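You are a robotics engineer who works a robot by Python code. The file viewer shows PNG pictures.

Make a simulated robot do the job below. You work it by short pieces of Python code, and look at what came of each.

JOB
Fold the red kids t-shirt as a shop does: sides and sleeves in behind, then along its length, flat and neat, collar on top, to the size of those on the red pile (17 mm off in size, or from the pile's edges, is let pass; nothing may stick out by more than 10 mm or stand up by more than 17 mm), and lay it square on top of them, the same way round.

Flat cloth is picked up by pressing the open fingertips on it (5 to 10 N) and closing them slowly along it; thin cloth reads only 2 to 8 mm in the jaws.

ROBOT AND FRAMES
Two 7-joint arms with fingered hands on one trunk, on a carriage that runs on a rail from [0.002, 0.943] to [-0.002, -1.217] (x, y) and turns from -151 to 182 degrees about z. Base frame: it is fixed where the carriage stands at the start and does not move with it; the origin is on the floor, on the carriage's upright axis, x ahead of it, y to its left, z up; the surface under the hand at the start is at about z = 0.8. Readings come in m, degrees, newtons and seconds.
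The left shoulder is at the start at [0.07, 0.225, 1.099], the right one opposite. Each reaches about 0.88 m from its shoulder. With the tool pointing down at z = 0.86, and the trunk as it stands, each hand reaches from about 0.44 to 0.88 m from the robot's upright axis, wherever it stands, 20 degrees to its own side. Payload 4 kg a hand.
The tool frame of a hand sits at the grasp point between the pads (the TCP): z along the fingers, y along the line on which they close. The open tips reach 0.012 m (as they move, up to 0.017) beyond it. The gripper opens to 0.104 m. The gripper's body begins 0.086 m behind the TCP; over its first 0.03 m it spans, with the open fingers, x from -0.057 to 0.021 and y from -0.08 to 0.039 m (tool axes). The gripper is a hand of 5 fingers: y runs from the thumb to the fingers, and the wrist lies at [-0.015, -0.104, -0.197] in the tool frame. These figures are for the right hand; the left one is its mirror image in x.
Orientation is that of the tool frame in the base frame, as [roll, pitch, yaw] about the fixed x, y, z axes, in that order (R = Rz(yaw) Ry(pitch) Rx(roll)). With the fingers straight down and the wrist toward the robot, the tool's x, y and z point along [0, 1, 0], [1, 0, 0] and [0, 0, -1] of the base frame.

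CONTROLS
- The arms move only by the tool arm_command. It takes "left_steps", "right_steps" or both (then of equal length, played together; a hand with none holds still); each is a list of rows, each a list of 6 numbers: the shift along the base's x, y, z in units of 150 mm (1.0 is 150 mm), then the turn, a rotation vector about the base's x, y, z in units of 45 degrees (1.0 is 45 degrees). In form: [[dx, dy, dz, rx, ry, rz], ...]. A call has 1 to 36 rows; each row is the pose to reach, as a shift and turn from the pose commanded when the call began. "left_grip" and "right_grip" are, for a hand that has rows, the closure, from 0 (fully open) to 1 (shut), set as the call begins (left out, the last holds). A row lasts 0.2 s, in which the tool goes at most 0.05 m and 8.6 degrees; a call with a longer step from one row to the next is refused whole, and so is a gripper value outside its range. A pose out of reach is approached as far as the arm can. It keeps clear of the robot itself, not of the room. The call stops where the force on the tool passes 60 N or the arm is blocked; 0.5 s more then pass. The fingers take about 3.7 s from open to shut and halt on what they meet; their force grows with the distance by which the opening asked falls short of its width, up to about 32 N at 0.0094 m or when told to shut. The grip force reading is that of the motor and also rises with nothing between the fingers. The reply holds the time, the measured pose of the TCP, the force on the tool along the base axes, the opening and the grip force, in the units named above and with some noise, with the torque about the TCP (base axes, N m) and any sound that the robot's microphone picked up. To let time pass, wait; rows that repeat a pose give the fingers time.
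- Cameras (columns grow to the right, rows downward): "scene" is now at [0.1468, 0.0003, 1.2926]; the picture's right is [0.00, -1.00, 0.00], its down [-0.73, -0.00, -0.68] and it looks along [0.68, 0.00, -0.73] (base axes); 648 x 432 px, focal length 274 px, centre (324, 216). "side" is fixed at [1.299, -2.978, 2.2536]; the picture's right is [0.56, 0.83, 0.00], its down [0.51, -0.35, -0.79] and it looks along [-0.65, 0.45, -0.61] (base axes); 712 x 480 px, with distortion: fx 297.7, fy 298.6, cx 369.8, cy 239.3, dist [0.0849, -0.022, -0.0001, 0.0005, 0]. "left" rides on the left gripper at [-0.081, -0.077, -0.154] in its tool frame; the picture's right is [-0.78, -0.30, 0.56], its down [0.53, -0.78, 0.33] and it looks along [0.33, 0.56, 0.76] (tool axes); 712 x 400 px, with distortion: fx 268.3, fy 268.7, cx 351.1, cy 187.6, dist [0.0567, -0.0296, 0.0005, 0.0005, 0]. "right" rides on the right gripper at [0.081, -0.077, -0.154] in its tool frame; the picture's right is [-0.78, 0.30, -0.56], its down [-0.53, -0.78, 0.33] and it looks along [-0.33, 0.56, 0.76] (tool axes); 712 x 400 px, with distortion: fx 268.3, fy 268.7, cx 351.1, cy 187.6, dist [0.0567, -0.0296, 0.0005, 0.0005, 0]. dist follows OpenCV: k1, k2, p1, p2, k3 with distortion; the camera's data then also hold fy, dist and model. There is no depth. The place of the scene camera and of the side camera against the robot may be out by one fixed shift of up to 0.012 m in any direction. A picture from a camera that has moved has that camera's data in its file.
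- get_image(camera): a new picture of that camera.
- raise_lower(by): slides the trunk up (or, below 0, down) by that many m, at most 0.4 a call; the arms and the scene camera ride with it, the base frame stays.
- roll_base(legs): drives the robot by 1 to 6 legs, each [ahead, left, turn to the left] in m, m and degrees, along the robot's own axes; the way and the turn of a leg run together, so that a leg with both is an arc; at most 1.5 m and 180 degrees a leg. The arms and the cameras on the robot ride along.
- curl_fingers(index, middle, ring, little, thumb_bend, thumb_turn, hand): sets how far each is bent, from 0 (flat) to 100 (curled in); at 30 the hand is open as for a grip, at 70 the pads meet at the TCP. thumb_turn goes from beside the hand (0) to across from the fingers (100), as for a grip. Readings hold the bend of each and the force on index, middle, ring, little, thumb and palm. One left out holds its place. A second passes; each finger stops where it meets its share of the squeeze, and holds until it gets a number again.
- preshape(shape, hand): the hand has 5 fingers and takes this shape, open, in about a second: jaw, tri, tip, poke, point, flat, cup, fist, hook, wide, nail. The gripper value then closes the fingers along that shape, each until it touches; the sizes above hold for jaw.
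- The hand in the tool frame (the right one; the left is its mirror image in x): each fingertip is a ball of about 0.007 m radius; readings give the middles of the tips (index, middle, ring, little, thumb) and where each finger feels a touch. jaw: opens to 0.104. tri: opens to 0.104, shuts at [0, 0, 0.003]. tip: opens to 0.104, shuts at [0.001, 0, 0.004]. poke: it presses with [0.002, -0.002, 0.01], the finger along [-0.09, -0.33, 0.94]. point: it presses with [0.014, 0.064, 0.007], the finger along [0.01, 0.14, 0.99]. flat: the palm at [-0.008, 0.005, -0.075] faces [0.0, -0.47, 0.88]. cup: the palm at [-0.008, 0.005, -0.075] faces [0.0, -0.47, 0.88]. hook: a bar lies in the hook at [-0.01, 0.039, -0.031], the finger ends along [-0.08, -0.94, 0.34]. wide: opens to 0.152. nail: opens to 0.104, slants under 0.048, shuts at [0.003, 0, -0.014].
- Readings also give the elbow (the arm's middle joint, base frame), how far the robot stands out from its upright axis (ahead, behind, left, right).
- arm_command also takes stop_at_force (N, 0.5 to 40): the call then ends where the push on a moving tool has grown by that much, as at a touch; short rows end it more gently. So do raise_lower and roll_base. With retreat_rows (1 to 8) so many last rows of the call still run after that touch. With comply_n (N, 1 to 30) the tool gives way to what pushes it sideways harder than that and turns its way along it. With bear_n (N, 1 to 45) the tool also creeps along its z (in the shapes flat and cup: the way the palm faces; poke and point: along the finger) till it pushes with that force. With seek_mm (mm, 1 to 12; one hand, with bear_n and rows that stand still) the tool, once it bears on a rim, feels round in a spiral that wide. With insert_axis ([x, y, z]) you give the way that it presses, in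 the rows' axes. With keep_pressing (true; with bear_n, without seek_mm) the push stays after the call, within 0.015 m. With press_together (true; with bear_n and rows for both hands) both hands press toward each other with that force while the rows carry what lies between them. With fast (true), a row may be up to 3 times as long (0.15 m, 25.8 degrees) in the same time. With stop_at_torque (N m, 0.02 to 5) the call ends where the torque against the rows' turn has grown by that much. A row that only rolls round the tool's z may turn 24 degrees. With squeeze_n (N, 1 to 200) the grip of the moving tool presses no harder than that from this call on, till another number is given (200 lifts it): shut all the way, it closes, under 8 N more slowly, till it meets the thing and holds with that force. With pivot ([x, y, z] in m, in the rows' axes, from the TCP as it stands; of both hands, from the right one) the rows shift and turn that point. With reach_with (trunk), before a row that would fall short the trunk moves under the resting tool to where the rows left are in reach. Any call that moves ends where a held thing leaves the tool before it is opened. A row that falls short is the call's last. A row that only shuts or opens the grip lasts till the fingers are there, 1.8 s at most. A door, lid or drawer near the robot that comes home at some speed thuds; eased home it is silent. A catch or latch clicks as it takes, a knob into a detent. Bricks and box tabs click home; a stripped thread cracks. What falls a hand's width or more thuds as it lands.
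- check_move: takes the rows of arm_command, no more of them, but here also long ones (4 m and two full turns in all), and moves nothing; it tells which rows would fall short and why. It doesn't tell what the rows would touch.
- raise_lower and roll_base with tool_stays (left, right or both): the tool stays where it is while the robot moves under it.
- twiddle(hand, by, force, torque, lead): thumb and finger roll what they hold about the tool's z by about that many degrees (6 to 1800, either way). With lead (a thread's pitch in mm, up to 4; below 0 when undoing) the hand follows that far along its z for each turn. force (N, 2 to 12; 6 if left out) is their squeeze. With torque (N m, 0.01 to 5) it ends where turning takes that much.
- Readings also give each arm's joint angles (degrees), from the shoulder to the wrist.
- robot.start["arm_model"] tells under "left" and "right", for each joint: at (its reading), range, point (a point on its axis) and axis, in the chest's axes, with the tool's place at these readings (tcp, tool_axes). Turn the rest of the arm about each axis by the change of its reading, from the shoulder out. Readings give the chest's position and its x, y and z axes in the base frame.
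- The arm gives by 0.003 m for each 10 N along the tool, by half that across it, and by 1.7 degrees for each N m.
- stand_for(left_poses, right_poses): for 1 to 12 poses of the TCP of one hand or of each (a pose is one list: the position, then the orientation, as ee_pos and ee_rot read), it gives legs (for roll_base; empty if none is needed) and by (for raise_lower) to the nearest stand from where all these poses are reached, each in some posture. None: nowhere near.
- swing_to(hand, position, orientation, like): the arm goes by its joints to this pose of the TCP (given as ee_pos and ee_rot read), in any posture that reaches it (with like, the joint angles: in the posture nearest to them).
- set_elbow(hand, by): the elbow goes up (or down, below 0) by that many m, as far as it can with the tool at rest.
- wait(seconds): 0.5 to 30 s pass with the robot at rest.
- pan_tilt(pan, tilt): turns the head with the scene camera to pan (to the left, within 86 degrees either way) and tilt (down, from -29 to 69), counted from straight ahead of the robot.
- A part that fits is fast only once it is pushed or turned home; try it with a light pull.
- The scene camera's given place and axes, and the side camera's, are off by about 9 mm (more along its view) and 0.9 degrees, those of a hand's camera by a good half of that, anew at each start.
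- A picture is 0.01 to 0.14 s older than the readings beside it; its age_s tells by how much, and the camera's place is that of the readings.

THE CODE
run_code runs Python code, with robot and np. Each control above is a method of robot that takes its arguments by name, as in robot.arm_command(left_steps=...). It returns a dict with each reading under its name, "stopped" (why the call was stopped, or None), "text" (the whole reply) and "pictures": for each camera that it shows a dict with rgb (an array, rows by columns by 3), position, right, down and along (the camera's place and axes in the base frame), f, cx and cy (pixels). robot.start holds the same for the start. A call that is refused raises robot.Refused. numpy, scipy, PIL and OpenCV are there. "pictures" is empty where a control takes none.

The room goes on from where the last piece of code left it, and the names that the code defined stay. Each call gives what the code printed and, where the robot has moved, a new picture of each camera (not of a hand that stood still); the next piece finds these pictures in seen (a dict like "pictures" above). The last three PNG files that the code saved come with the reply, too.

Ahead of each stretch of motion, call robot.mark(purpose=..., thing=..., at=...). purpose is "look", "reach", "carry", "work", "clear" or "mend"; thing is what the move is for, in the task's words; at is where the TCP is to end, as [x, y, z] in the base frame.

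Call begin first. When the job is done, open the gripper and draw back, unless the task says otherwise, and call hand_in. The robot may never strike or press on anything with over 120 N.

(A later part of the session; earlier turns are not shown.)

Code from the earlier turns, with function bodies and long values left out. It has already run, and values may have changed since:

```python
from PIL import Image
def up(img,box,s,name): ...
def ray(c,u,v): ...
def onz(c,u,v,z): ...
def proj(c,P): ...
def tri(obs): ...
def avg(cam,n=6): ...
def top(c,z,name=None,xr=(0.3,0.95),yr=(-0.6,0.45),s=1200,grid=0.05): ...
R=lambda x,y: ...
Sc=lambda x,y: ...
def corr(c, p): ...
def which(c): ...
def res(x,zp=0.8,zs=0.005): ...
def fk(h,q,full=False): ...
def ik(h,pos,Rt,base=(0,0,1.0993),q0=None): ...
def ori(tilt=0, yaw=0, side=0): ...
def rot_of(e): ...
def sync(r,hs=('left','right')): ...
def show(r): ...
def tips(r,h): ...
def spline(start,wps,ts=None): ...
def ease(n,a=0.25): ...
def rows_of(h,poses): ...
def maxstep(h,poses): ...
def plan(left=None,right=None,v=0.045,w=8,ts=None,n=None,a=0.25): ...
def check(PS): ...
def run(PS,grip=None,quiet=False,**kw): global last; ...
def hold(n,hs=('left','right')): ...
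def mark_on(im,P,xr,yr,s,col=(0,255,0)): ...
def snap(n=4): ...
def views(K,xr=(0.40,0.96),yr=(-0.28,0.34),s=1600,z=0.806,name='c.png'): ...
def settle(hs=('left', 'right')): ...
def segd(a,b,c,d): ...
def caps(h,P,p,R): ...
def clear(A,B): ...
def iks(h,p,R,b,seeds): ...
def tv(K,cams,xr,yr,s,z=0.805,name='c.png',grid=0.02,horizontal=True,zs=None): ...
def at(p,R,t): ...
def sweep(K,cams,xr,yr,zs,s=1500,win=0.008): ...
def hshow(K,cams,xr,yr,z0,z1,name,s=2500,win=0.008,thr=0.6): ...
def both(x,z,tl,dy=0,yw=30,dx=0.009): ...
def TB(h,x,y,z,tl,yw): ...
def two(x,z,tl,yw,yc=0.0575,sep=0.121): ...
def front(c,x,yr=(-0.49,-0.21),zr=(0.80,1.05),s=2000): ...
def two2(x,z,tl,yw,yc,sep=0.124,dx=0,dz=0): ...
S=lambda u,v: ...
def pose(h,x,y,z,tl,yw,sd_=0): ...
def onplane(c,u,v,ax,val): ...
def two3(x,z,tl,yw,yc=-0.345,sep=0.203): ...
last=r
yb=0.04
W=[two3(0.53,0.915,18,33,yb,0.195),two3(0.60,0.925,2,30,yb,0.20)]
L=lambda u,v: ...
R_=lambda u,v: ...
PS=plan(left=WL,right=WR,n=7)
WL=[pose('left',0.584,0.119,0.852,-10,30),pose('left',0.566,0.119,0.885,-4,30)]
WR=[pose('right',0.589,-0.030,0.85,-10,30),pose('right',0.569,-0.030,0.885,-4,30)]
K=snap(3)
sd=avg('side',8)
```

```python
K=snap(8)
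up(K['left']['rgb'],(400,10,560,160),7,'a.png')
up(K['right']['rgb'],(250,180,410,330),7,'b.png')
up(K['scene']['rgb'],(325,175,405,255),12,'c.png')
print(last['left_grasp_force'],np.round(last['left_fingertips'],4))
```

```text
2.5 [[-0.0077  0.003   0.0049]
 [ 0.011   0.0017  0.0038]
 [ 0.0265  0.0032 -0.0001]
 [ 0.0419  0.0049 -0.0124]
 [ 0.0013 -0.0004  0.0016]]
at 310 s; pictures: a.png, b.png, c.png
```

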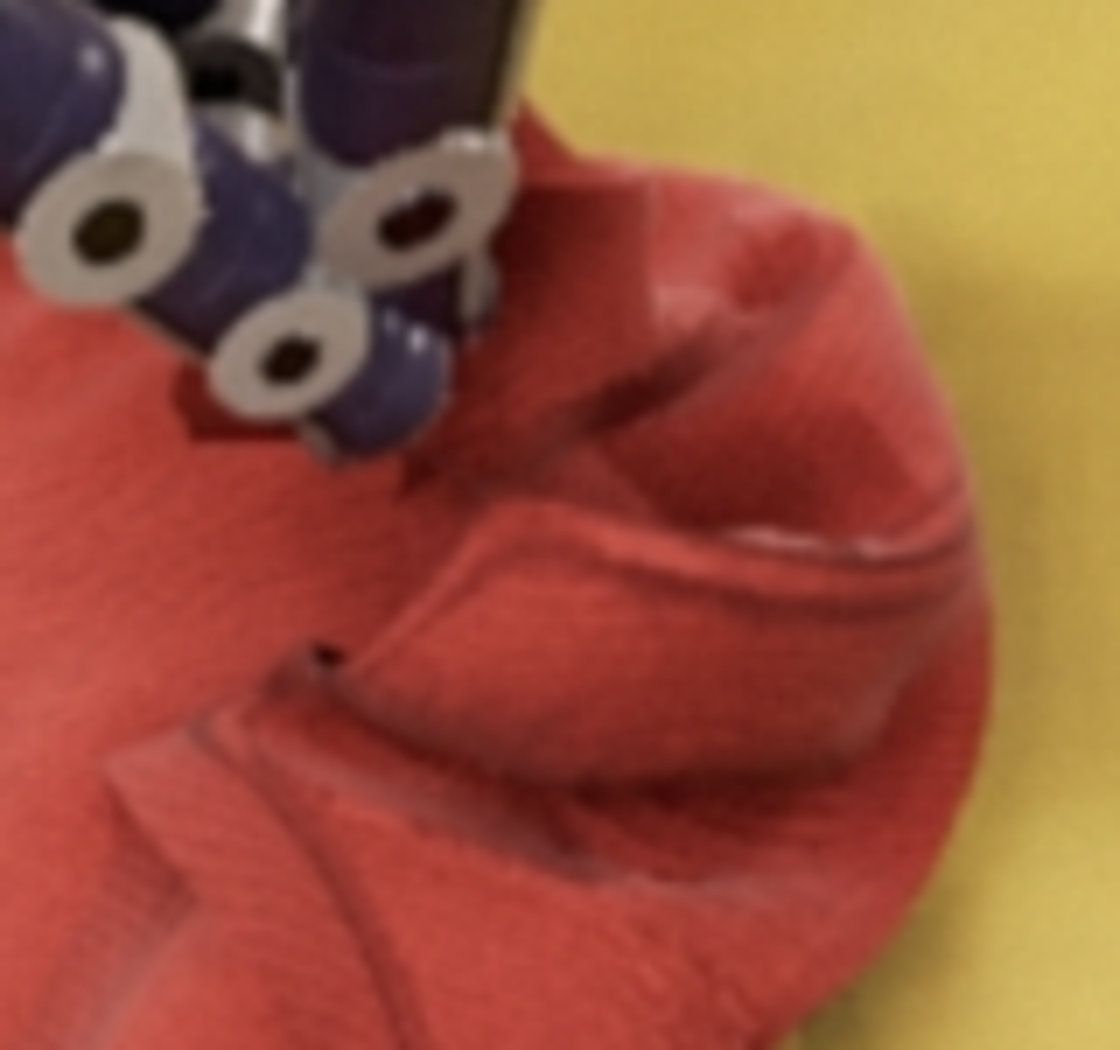

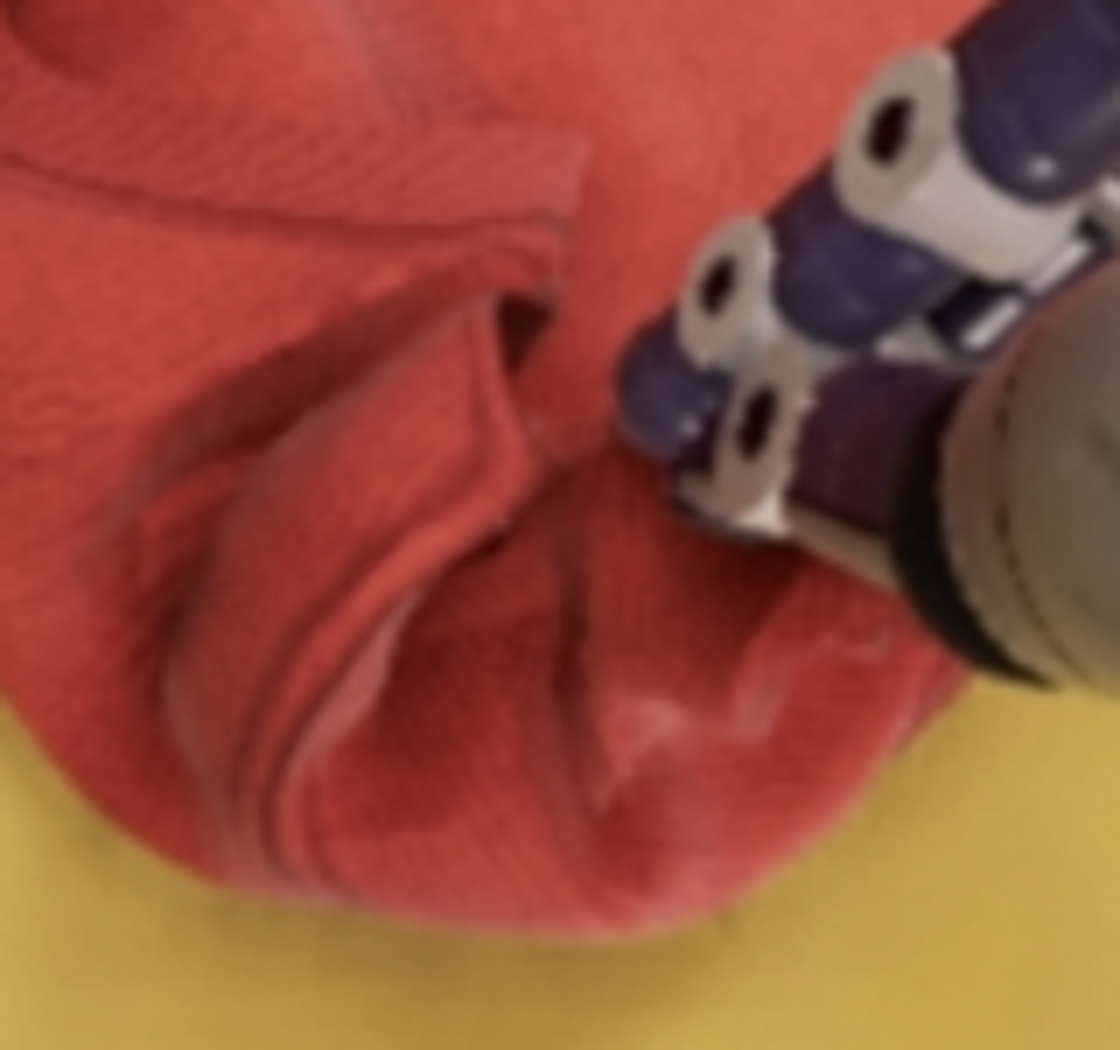

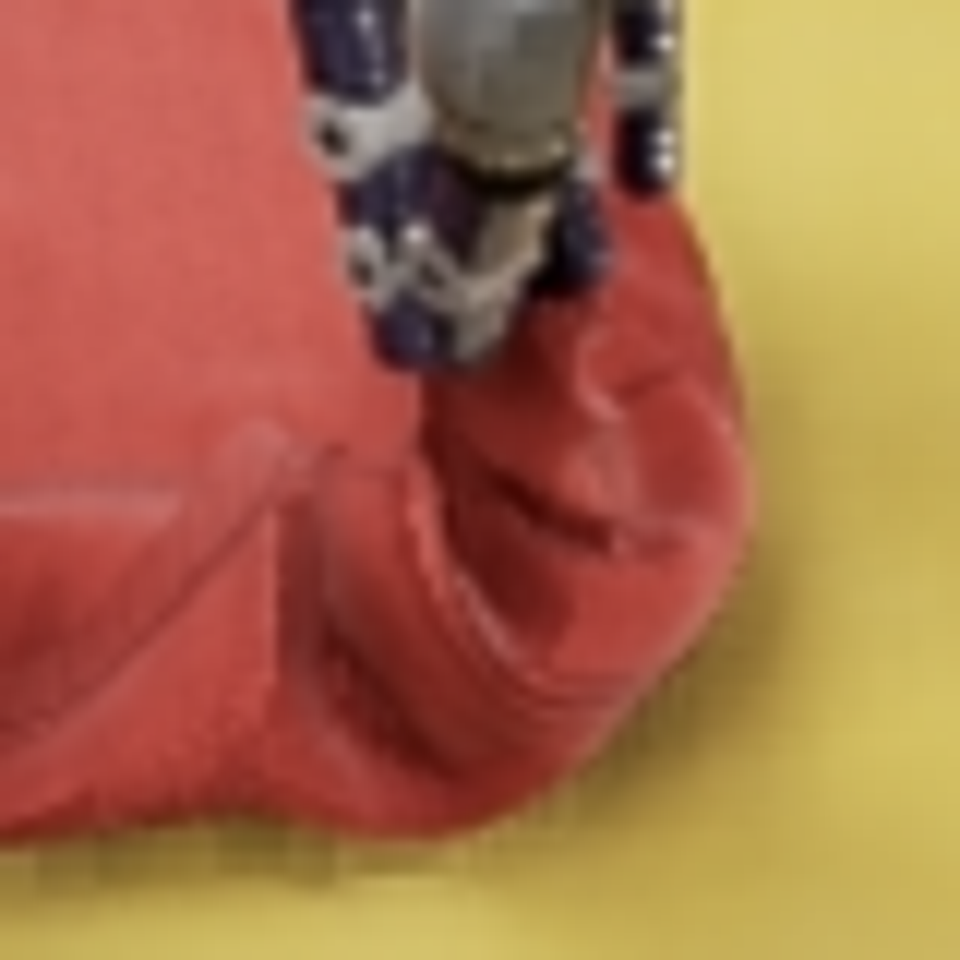

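```python
K=snap(3)
from PIL import Image
Image.fromarray(K['scene']['rgb'].astype(np.uint8)).resize((1296,864),Image.LANCZOS).save('s.png')
Image.fromarray(K['left']['rgb'].astype(np.uint8)).resize((1424,800),Image.LANCZOS).save('l.png')
Image.fromarray(K['right']['rgb'].astype(np.uint8)).resize((1424,800),Image.LANCZOS).save('r.png')
```

```text
at 310 s; pictures: s.png, l.png, r.png
```

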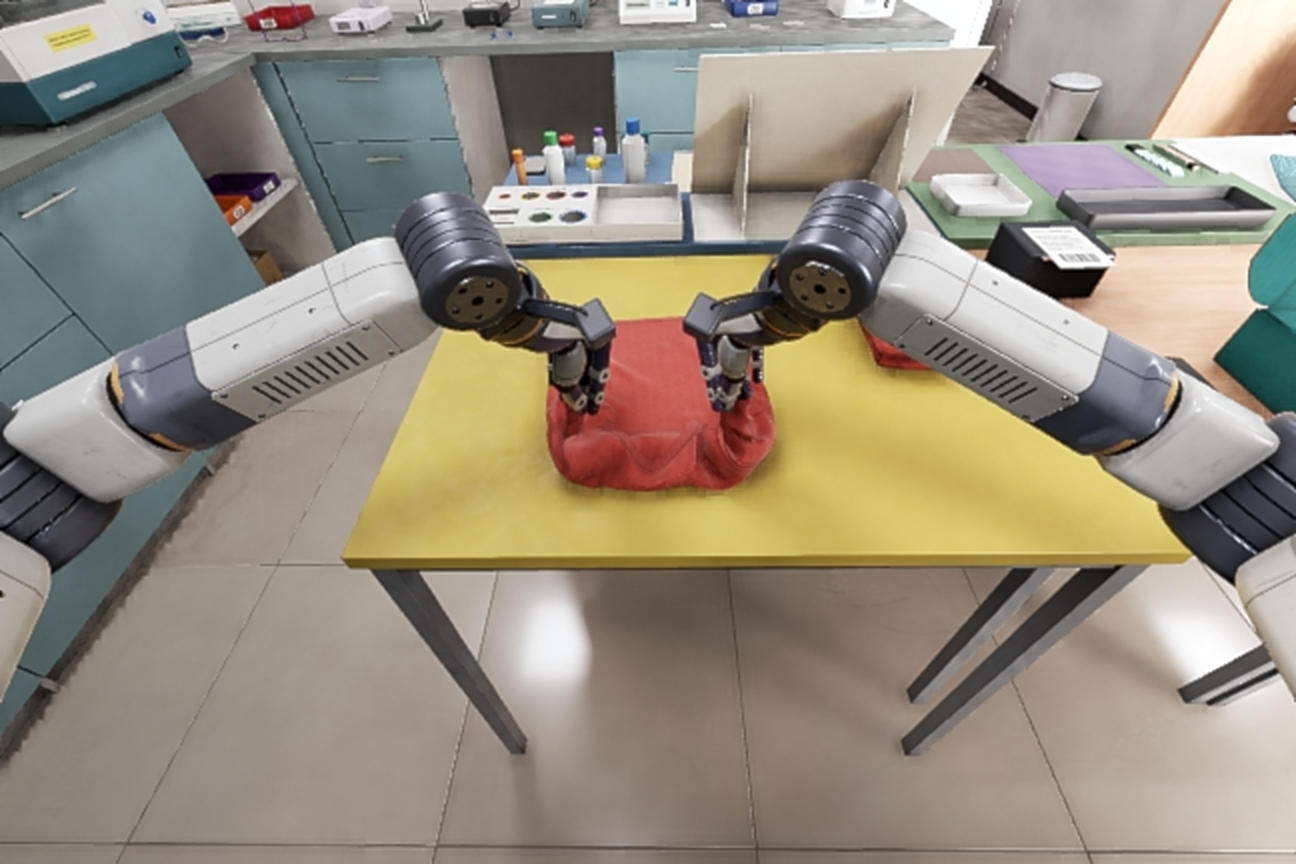

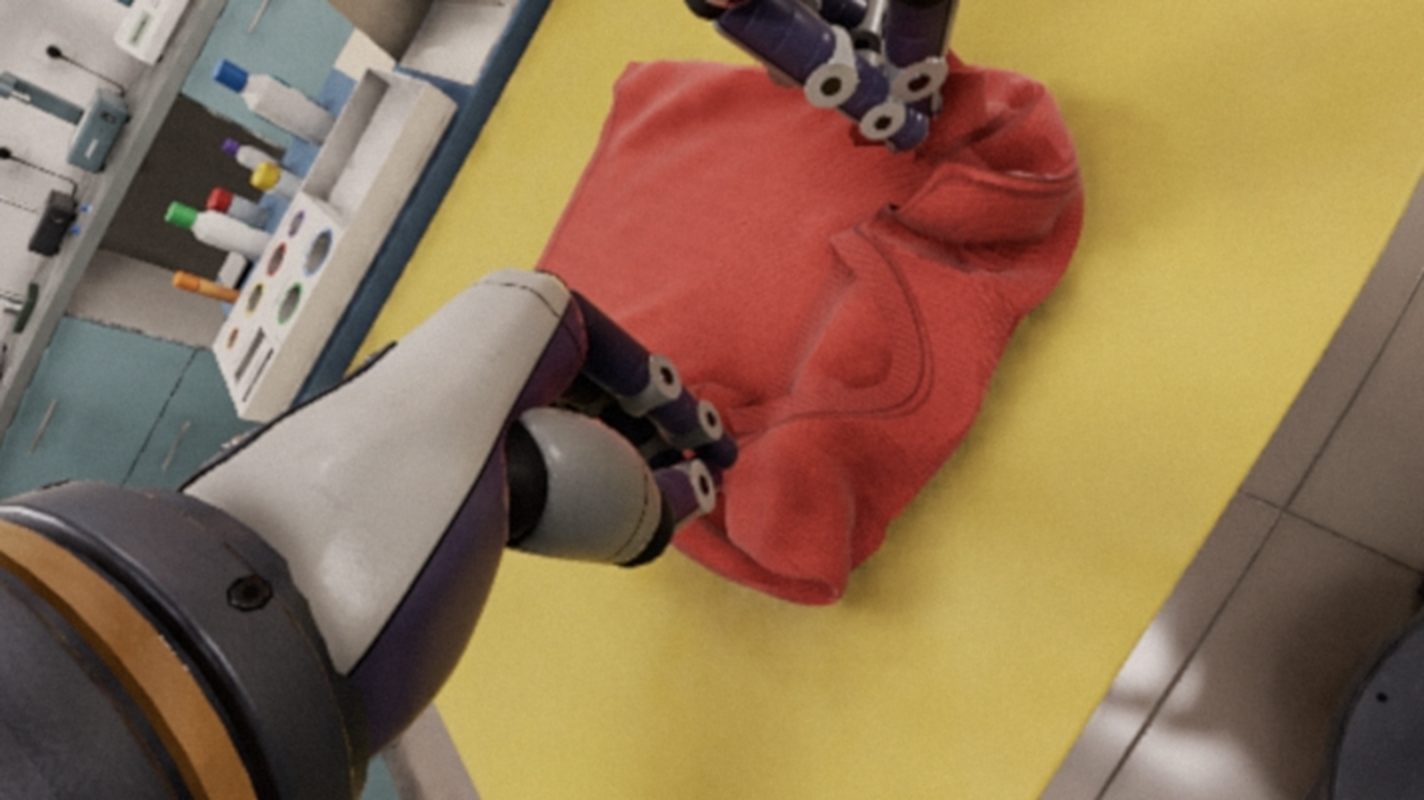

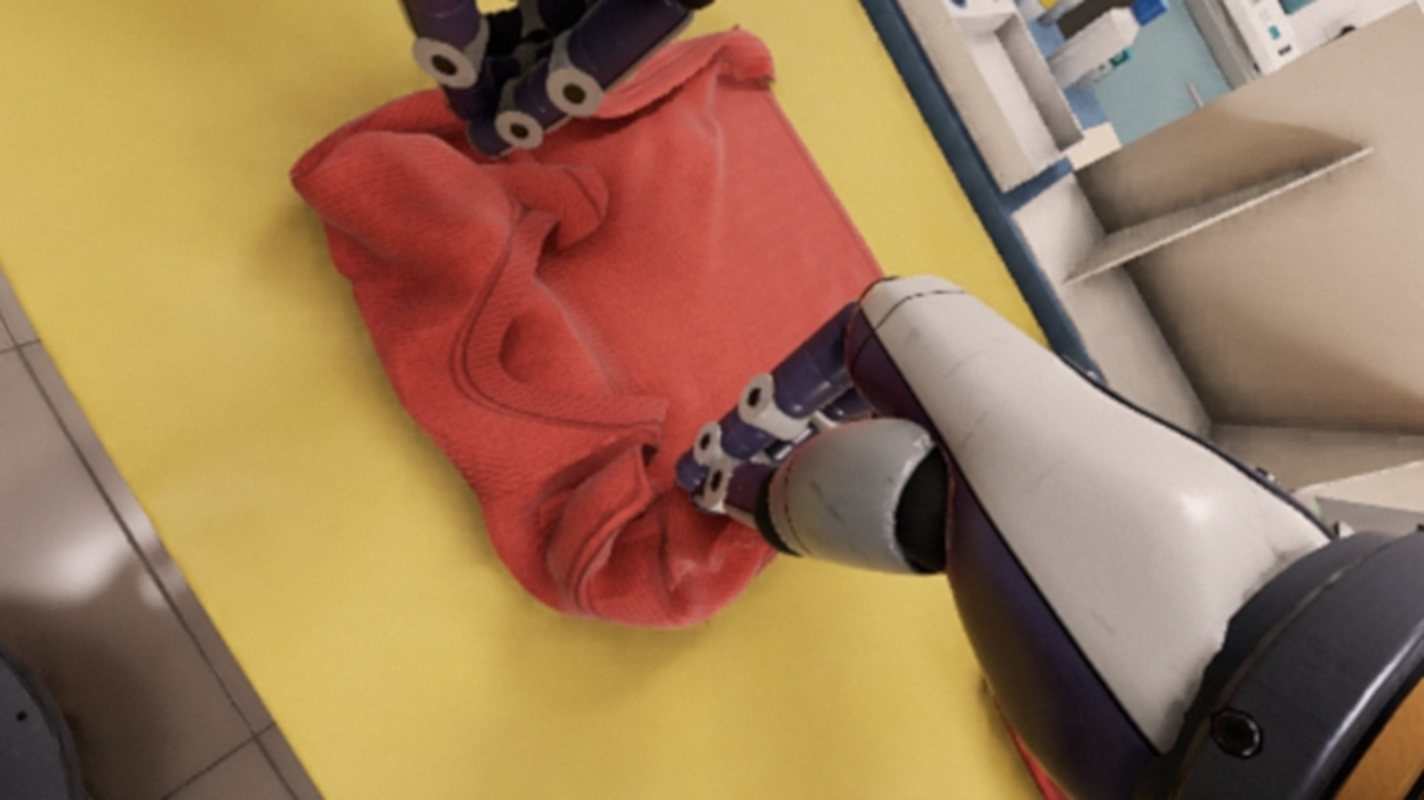

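```python
K=snap(6)
up(K['left']['rgb'],(380,0,570,160),7,'a.png')
up(K['right']['rgb'],(250,170,440,330),7,'b.png')
up(K['scene']['rgb'],(260,150,400,260),9,'c.png')
show(last)
```

```text
t 309.7 stopped None base [0.0005, 0.0371, 0.2] chest z 1.0953
left [0.5658, 0.1157, 0.8849] [-176.0, -0.3, 60.0] F [0.0, -0.1, -0.1] w 0.0 gf 2.5 ff [0.0, 0.0, 0.1, 0.1, 0.0, 0.0] q [74, 36, -70, 105, 60, -76, 35]
right [0.569, -0.0338, 0.8846] [-175.9, 0.0, 119.9] F [0.6, -0.5, -0.2] w 0.0 gf 31.9 ff [0.1, 0.0, 0.0, 0.1, 0.0, 0.0] q [67, 33, -62, 104, 56, -81, 32]
  > left joints allow a turn about the tool's z of: [180.0, -160.0]
  > right joints allow a turn about the tool's z of: [160.0, -180.0]
at 310 s; pictures: a.png, b.png, c.png
```

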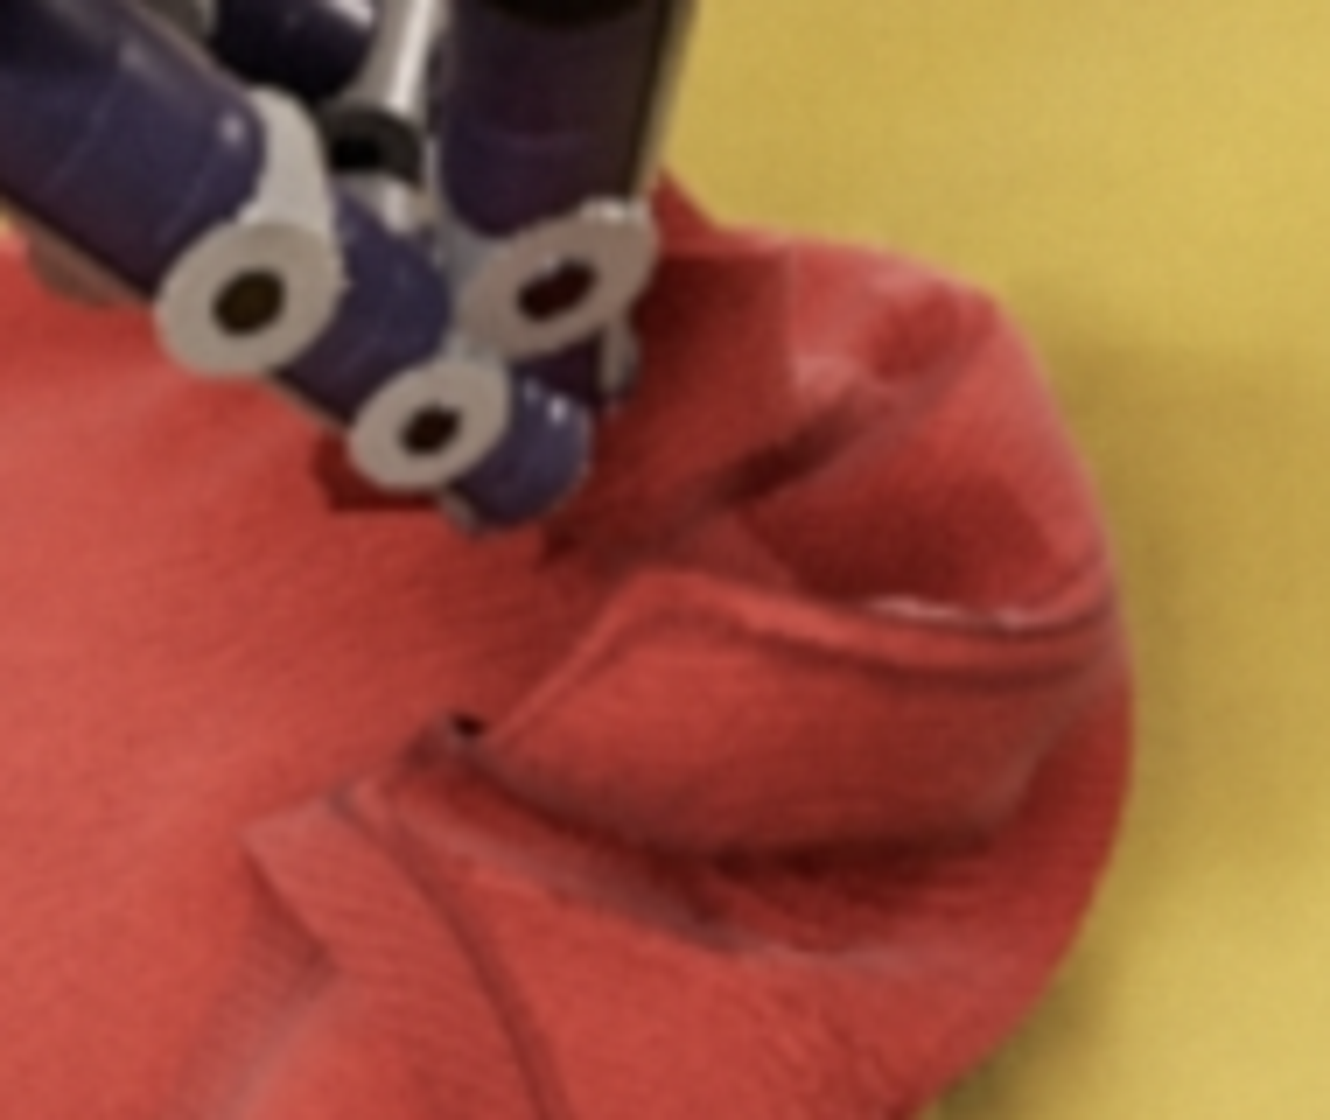

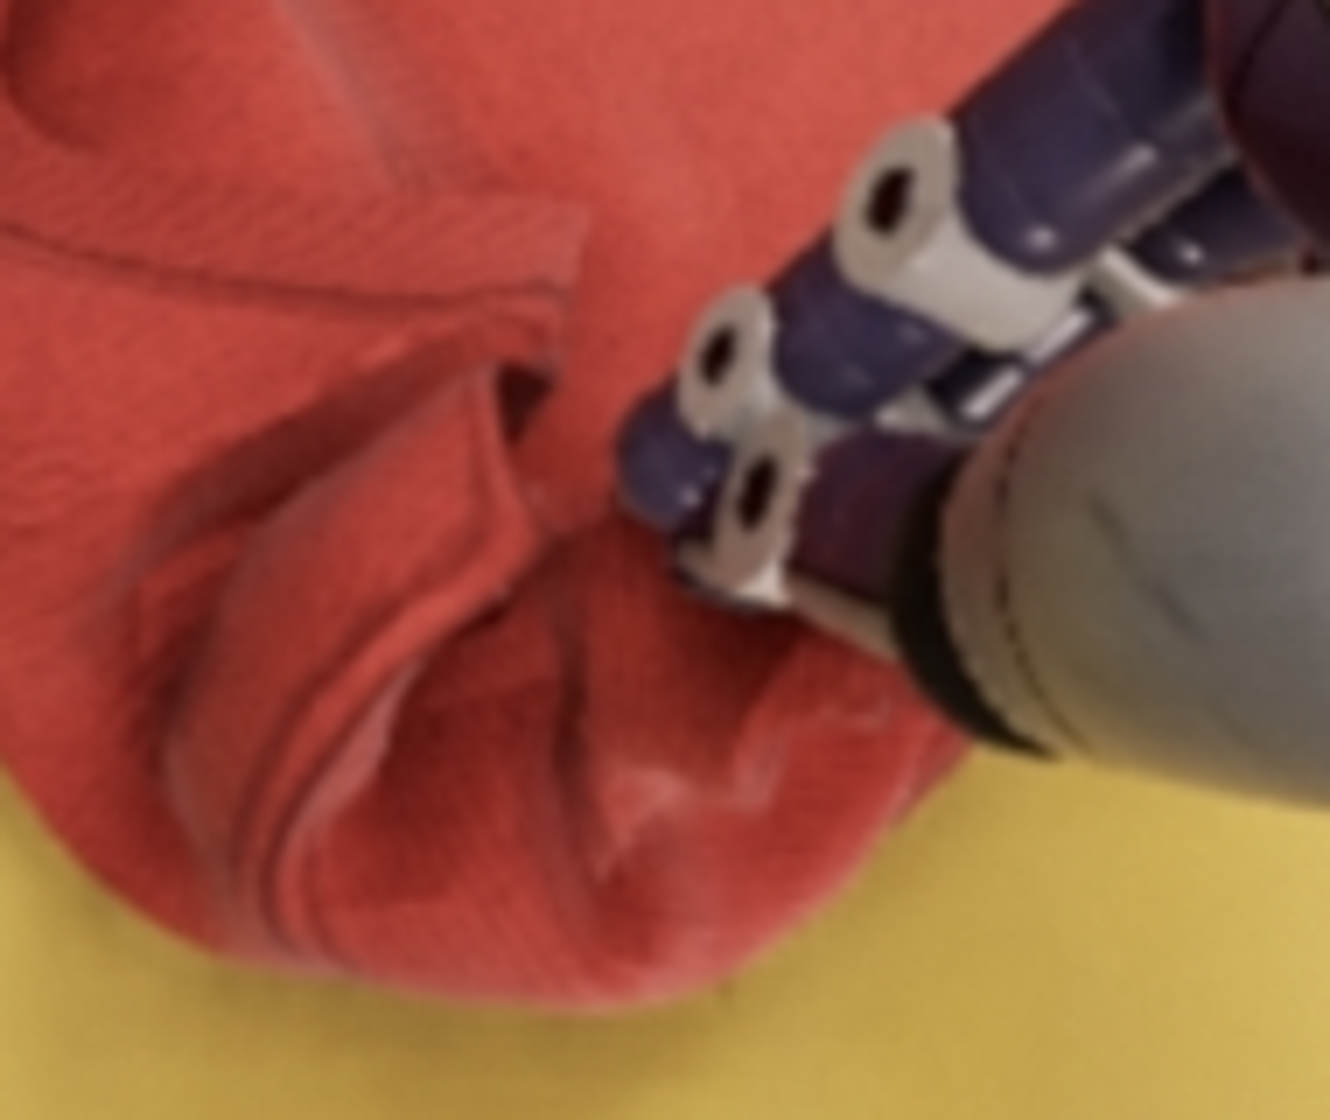

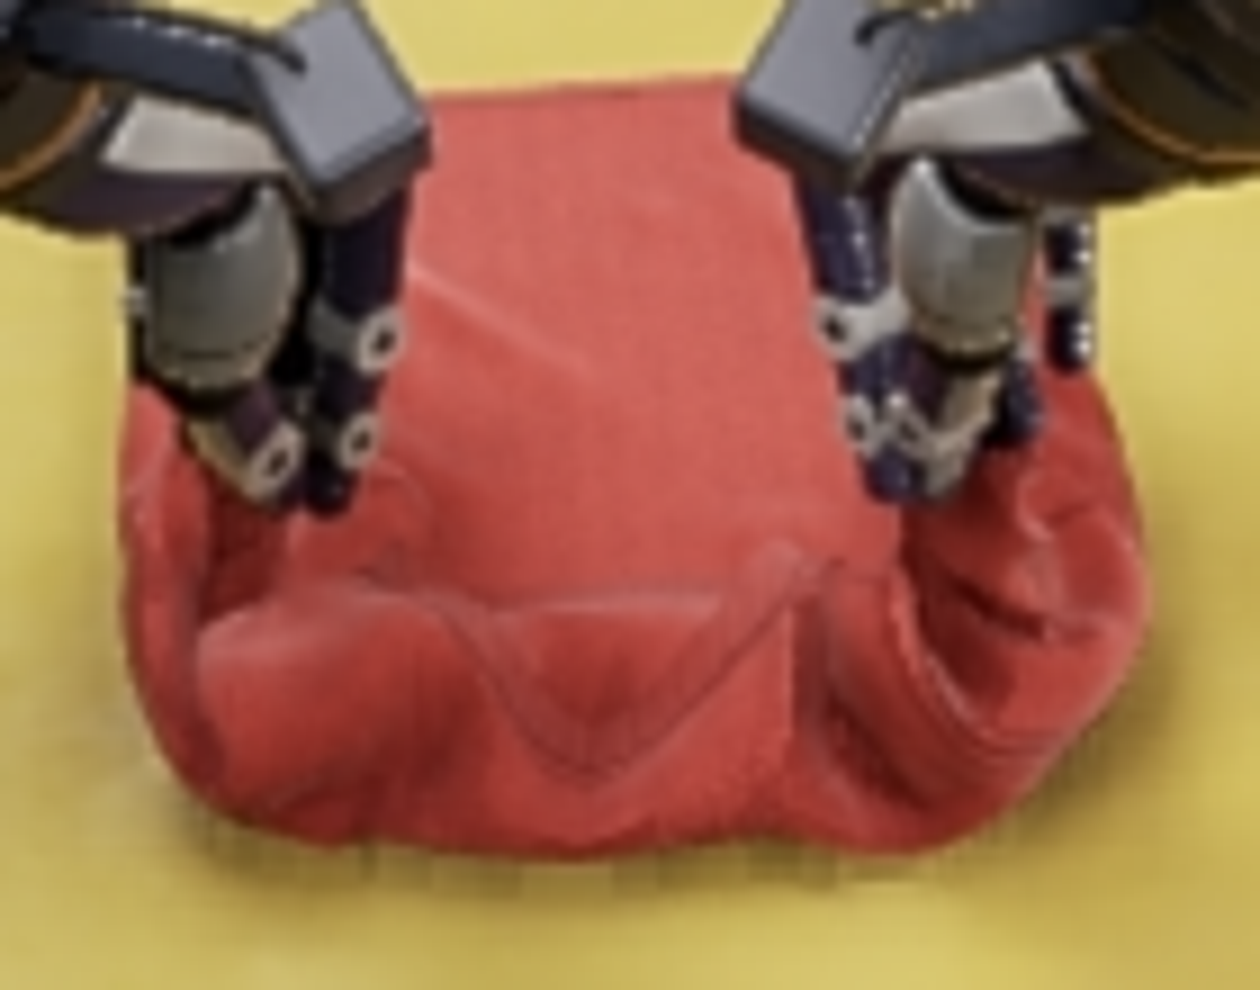

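```python
sync(last)
robot.mark(purpose="mend",thing="right sleeve of the red t-shirt",at=[0.51,-0.2,0.83])
PS=plan(right=[pose('right',0.555,-0.085,0.91,-4,30),pose('right',0.525,-0.15,0.90,-2,28)],v=0.03)
print(check(PS))
r=run(PS)
K=snap(4)
up(K['scene']['rgb'],(250,140,450,280),6,'a.png')
Image.fromarray(K['left']['rgb'].astype(np.uint8)).resize((1424,800),Image.LANCZOS).save('l.png')
Image.fromarray(K['right']['rgb'].astype(np.uint8)).resize((1424,800),Image.LANCZOS).save('r.png')
```

```text
6 rows: every row is in reach
right fingertips at the last pose, as now bent (base frame): [[0.523, -0.143, 0.896], [0.533, -0.158, 0.894], [0.538, -0.175, 0.9], [0.547, -0.187, 0.912], [0.525, -0.151, 0.897]]
None
t 311.5 stopped None base [0.0005, 0.0371, 0.2] chest z 1.0954
left [0.5658, 0.1155, 0.8848] [-176.0, -0.3, 60.0] F [0.0, -0.3, -0.2] w 0.0 gf 3.2 ff [0.0, 0.0, 0.0, 0.0, 0.0, 0.0] q [74, 36, -70, 105, 61, -76, 35]
right [0.5245, -0.1505, 0.9001] [-178.0, 0.0, 117.9] F [0.5, -0.3, 0.1] w 0.0 gf 32.2 ff [0.0, 0.0, 0.1, 0.0, 0.0, 0.0] q [61, 54, -53, 118, 64, -78, 28]
  > right joints allow a turn about the tool's z of: [140.0, -190.0]
at 312 s; pictures: scene, right, side, a.png, l.png, r.png
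```

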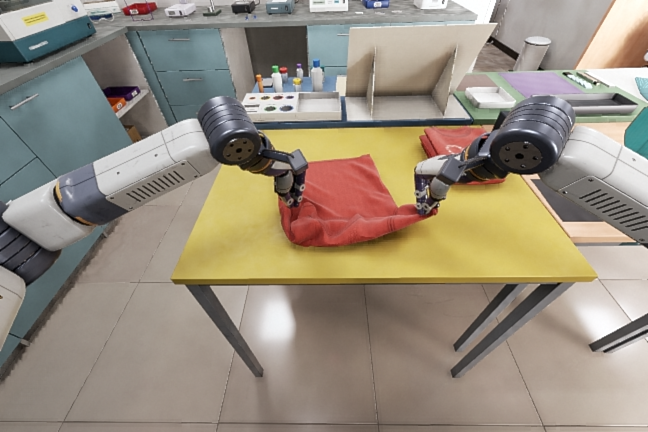

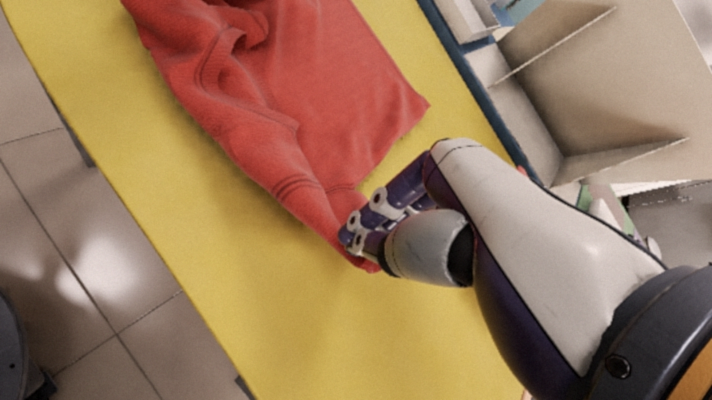

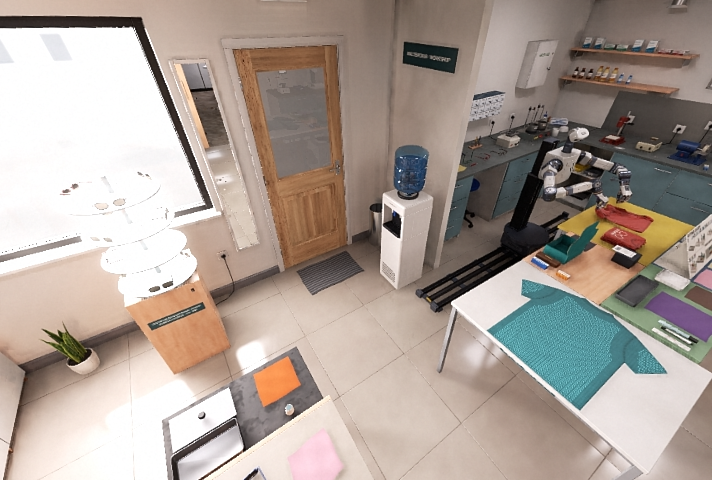

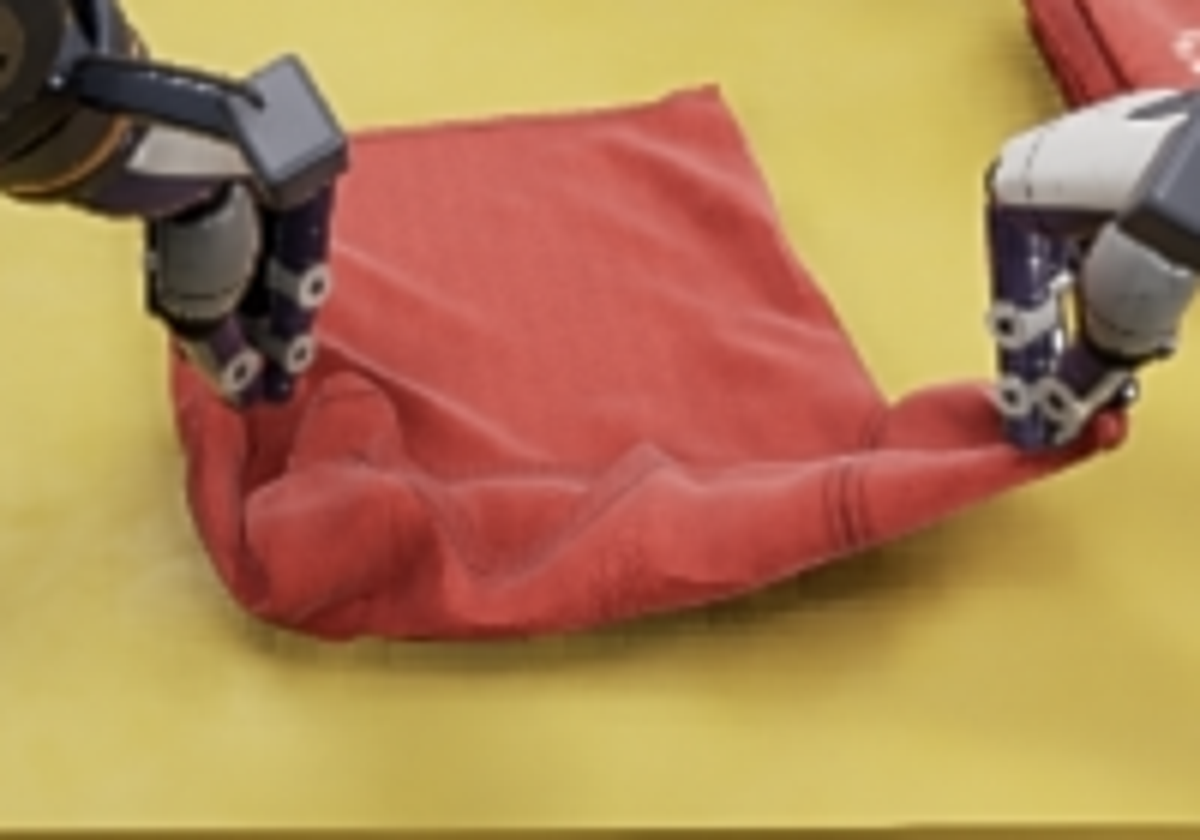

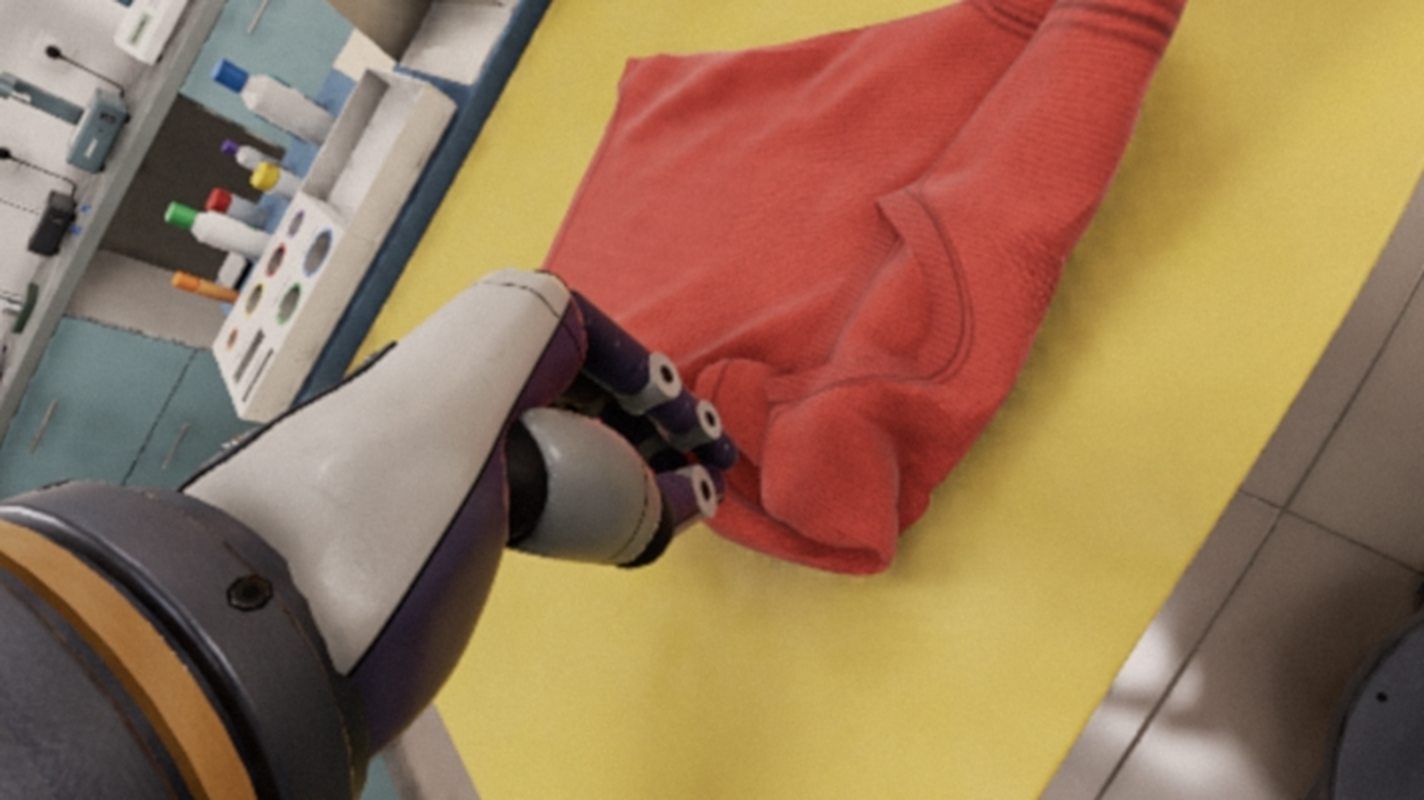

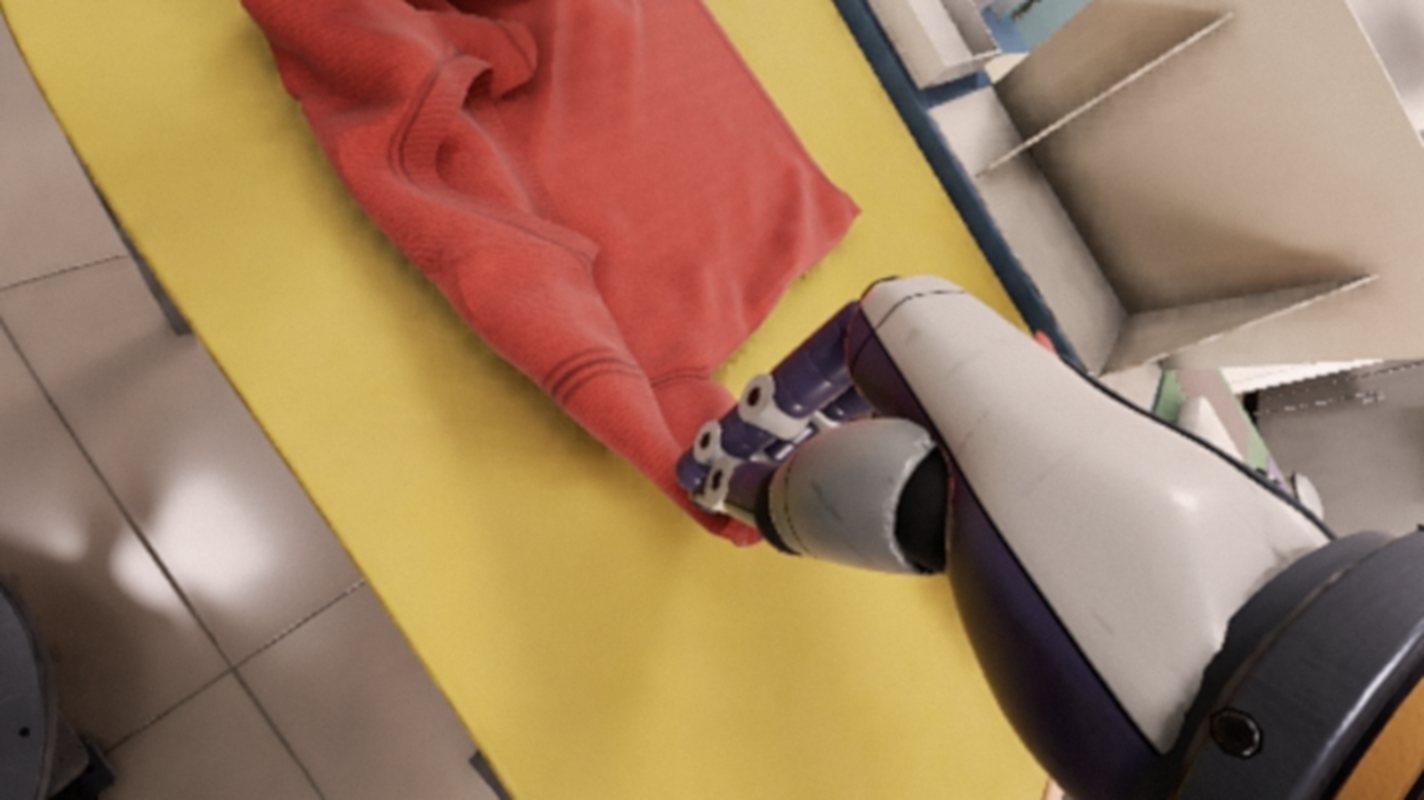

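```python
K=snap(6)
Z,Q=hshow(K,['scene','left','right'],(0.48,0.72),(-0.12,0.2),0.80,0.90,'h.png',s=2500)
tv(K,['scene','left','right'],(0.42,0.9),(-0.24,0.24),1100,z=0.81,name='t.png');
```

```text
at 312 s; pictures: h.png, t.png
```

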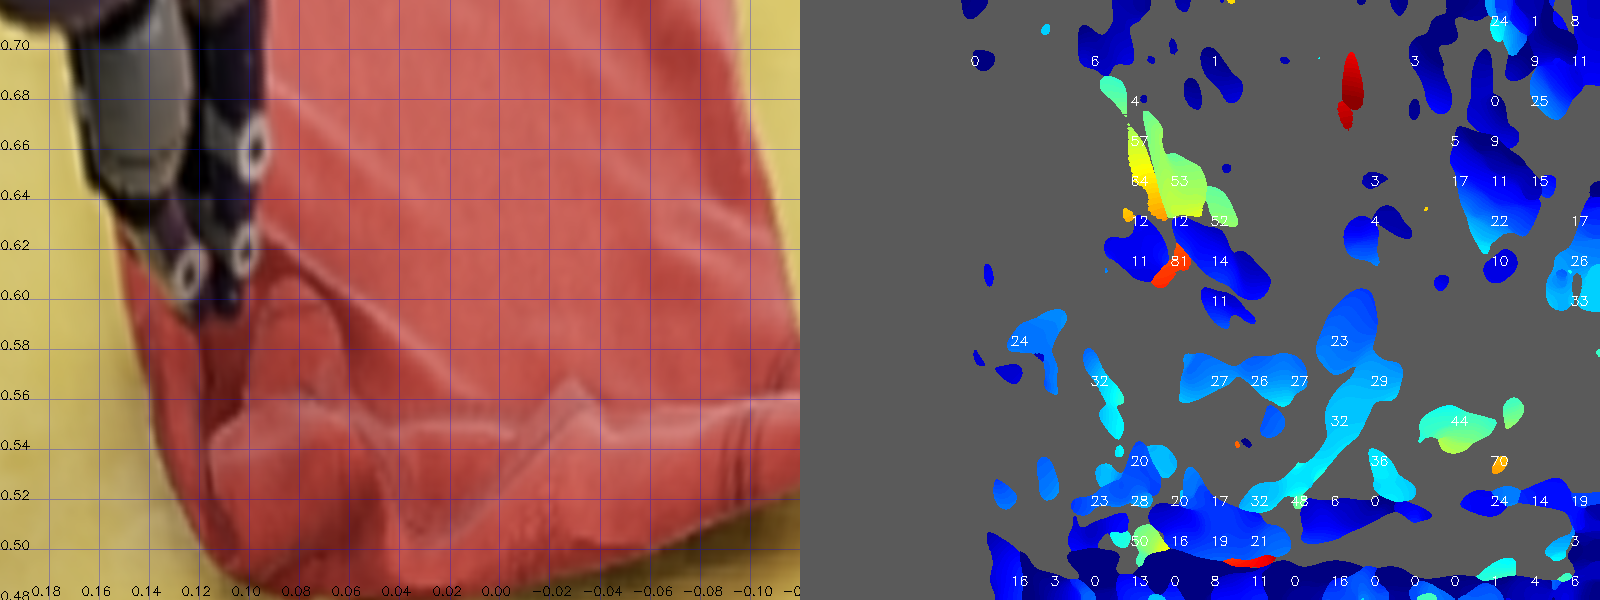

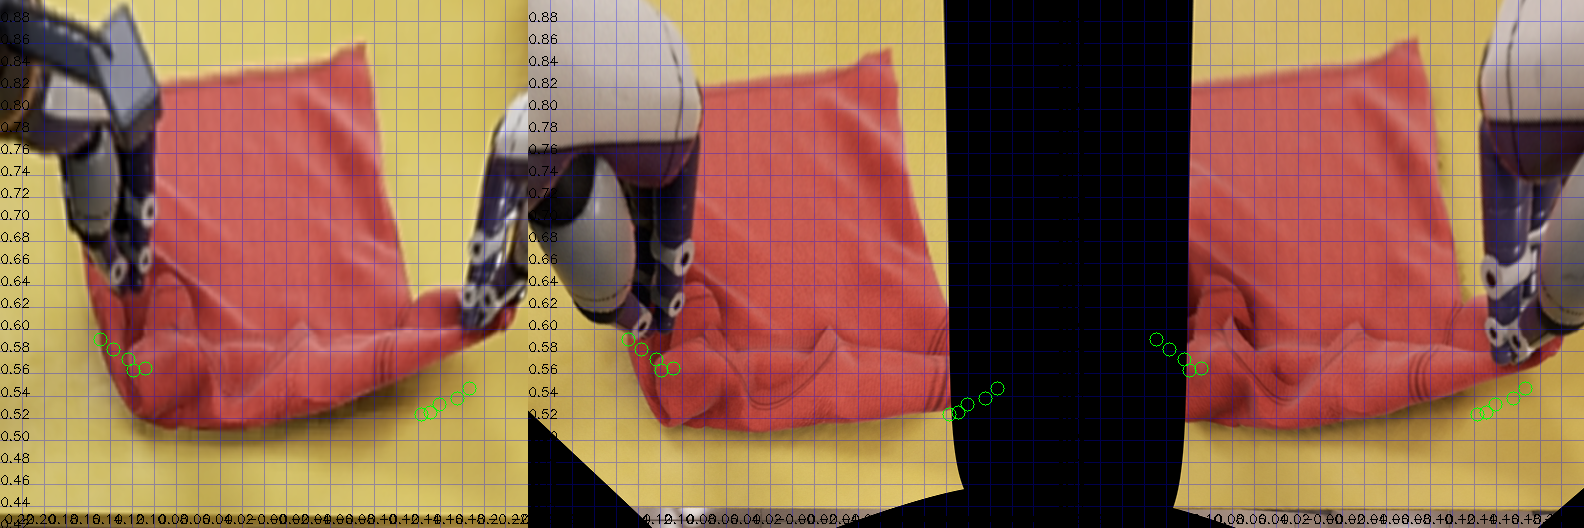

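```python
PS=plan(right=[pose('right',0.52,-0.14,0.945,38,24)],left=[pose('left',0.575,0.095,0.90,-4,24)],v=0.03)
print(check(PS))
```

```text
7 rows: every row is in reach
left fingertips at the last pose, as now bent (base frame): [[0.575, 0.087, 0.896], [0.582, 0.104, 0.896], [0.589, 0.118, 0.9], [0.597, 0.131, 0.912], [0.572, 0.097, 0.898]]
right fingertips at the last pose, as now bent (base frame): [[0.521, -0.132, 0.943], [0.53, -0.148, 0.942], [0.531, -0.166, 0.945], [0.532, -0.182, 0.956], [0.522, -0.14, 0.943]]
None
at 312 s; pictures: scene, side
```

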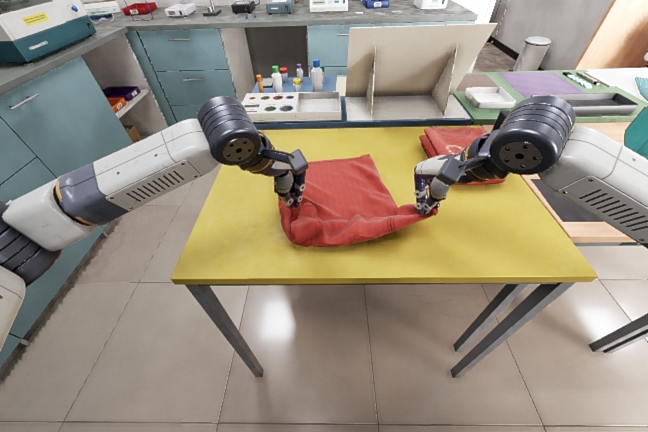

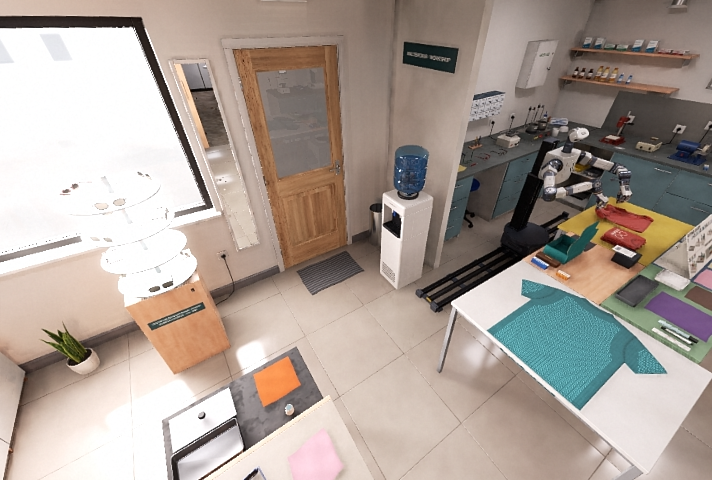

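```python
robot.mark(purpose="mend",thing="collar end of the red t-shirt",at=[0.52,-0.14,0.945])
r=run(PS,grip={'left':0.35})
def look3(n=4,box=(250,130,450,280),s=6):
    global K
    K=snap(n)
    up(K['scene']['rgb'],box,s,'a.png')
    Image.fromarray(K['left']['rgb'].astype(np.uint8)).resize((1424,800),Image.LANCZOS).save('l.png')
    Image.fromarray(K['right']['rgb'].astype(np.uint8)).resize((1424,800),Image.LANCZOS).save('r.png')
look3()
```

```text
t 314.2 stopped None base [0.0005, 0.0371, 0.2] chest z 1.0959
left [0.5746, 0.094, 0.9003] [-176.0, -0.2, 65.7] F [0.1, -0.4, -0.1] w 0.0663 gf 0.0 ff [0.1, 0.0, 0.1, 0.0, 0.0, 0.0] q [76, 32, -71, 102, 58, -79, 42]
right [0.5199, -0.1403, 0.9454] [141.8, -0.2, 113.9] F [0.6, -0.5, 0.1] w 0.0 gf 31.7 ff [0.0, 0.0, 0.1, 0.1, 0.0, 0.1] q [34, 68, -42, 137, 18, -43, 58]
  > left joints allow a turn about the tool's z of: [140.0, -160.0]
  > right joints allow a turn about the tool's z of: [90.0, -20.0]
at 315 s; pictures: scene, right, left, side, a.png, l.png, r.png
```

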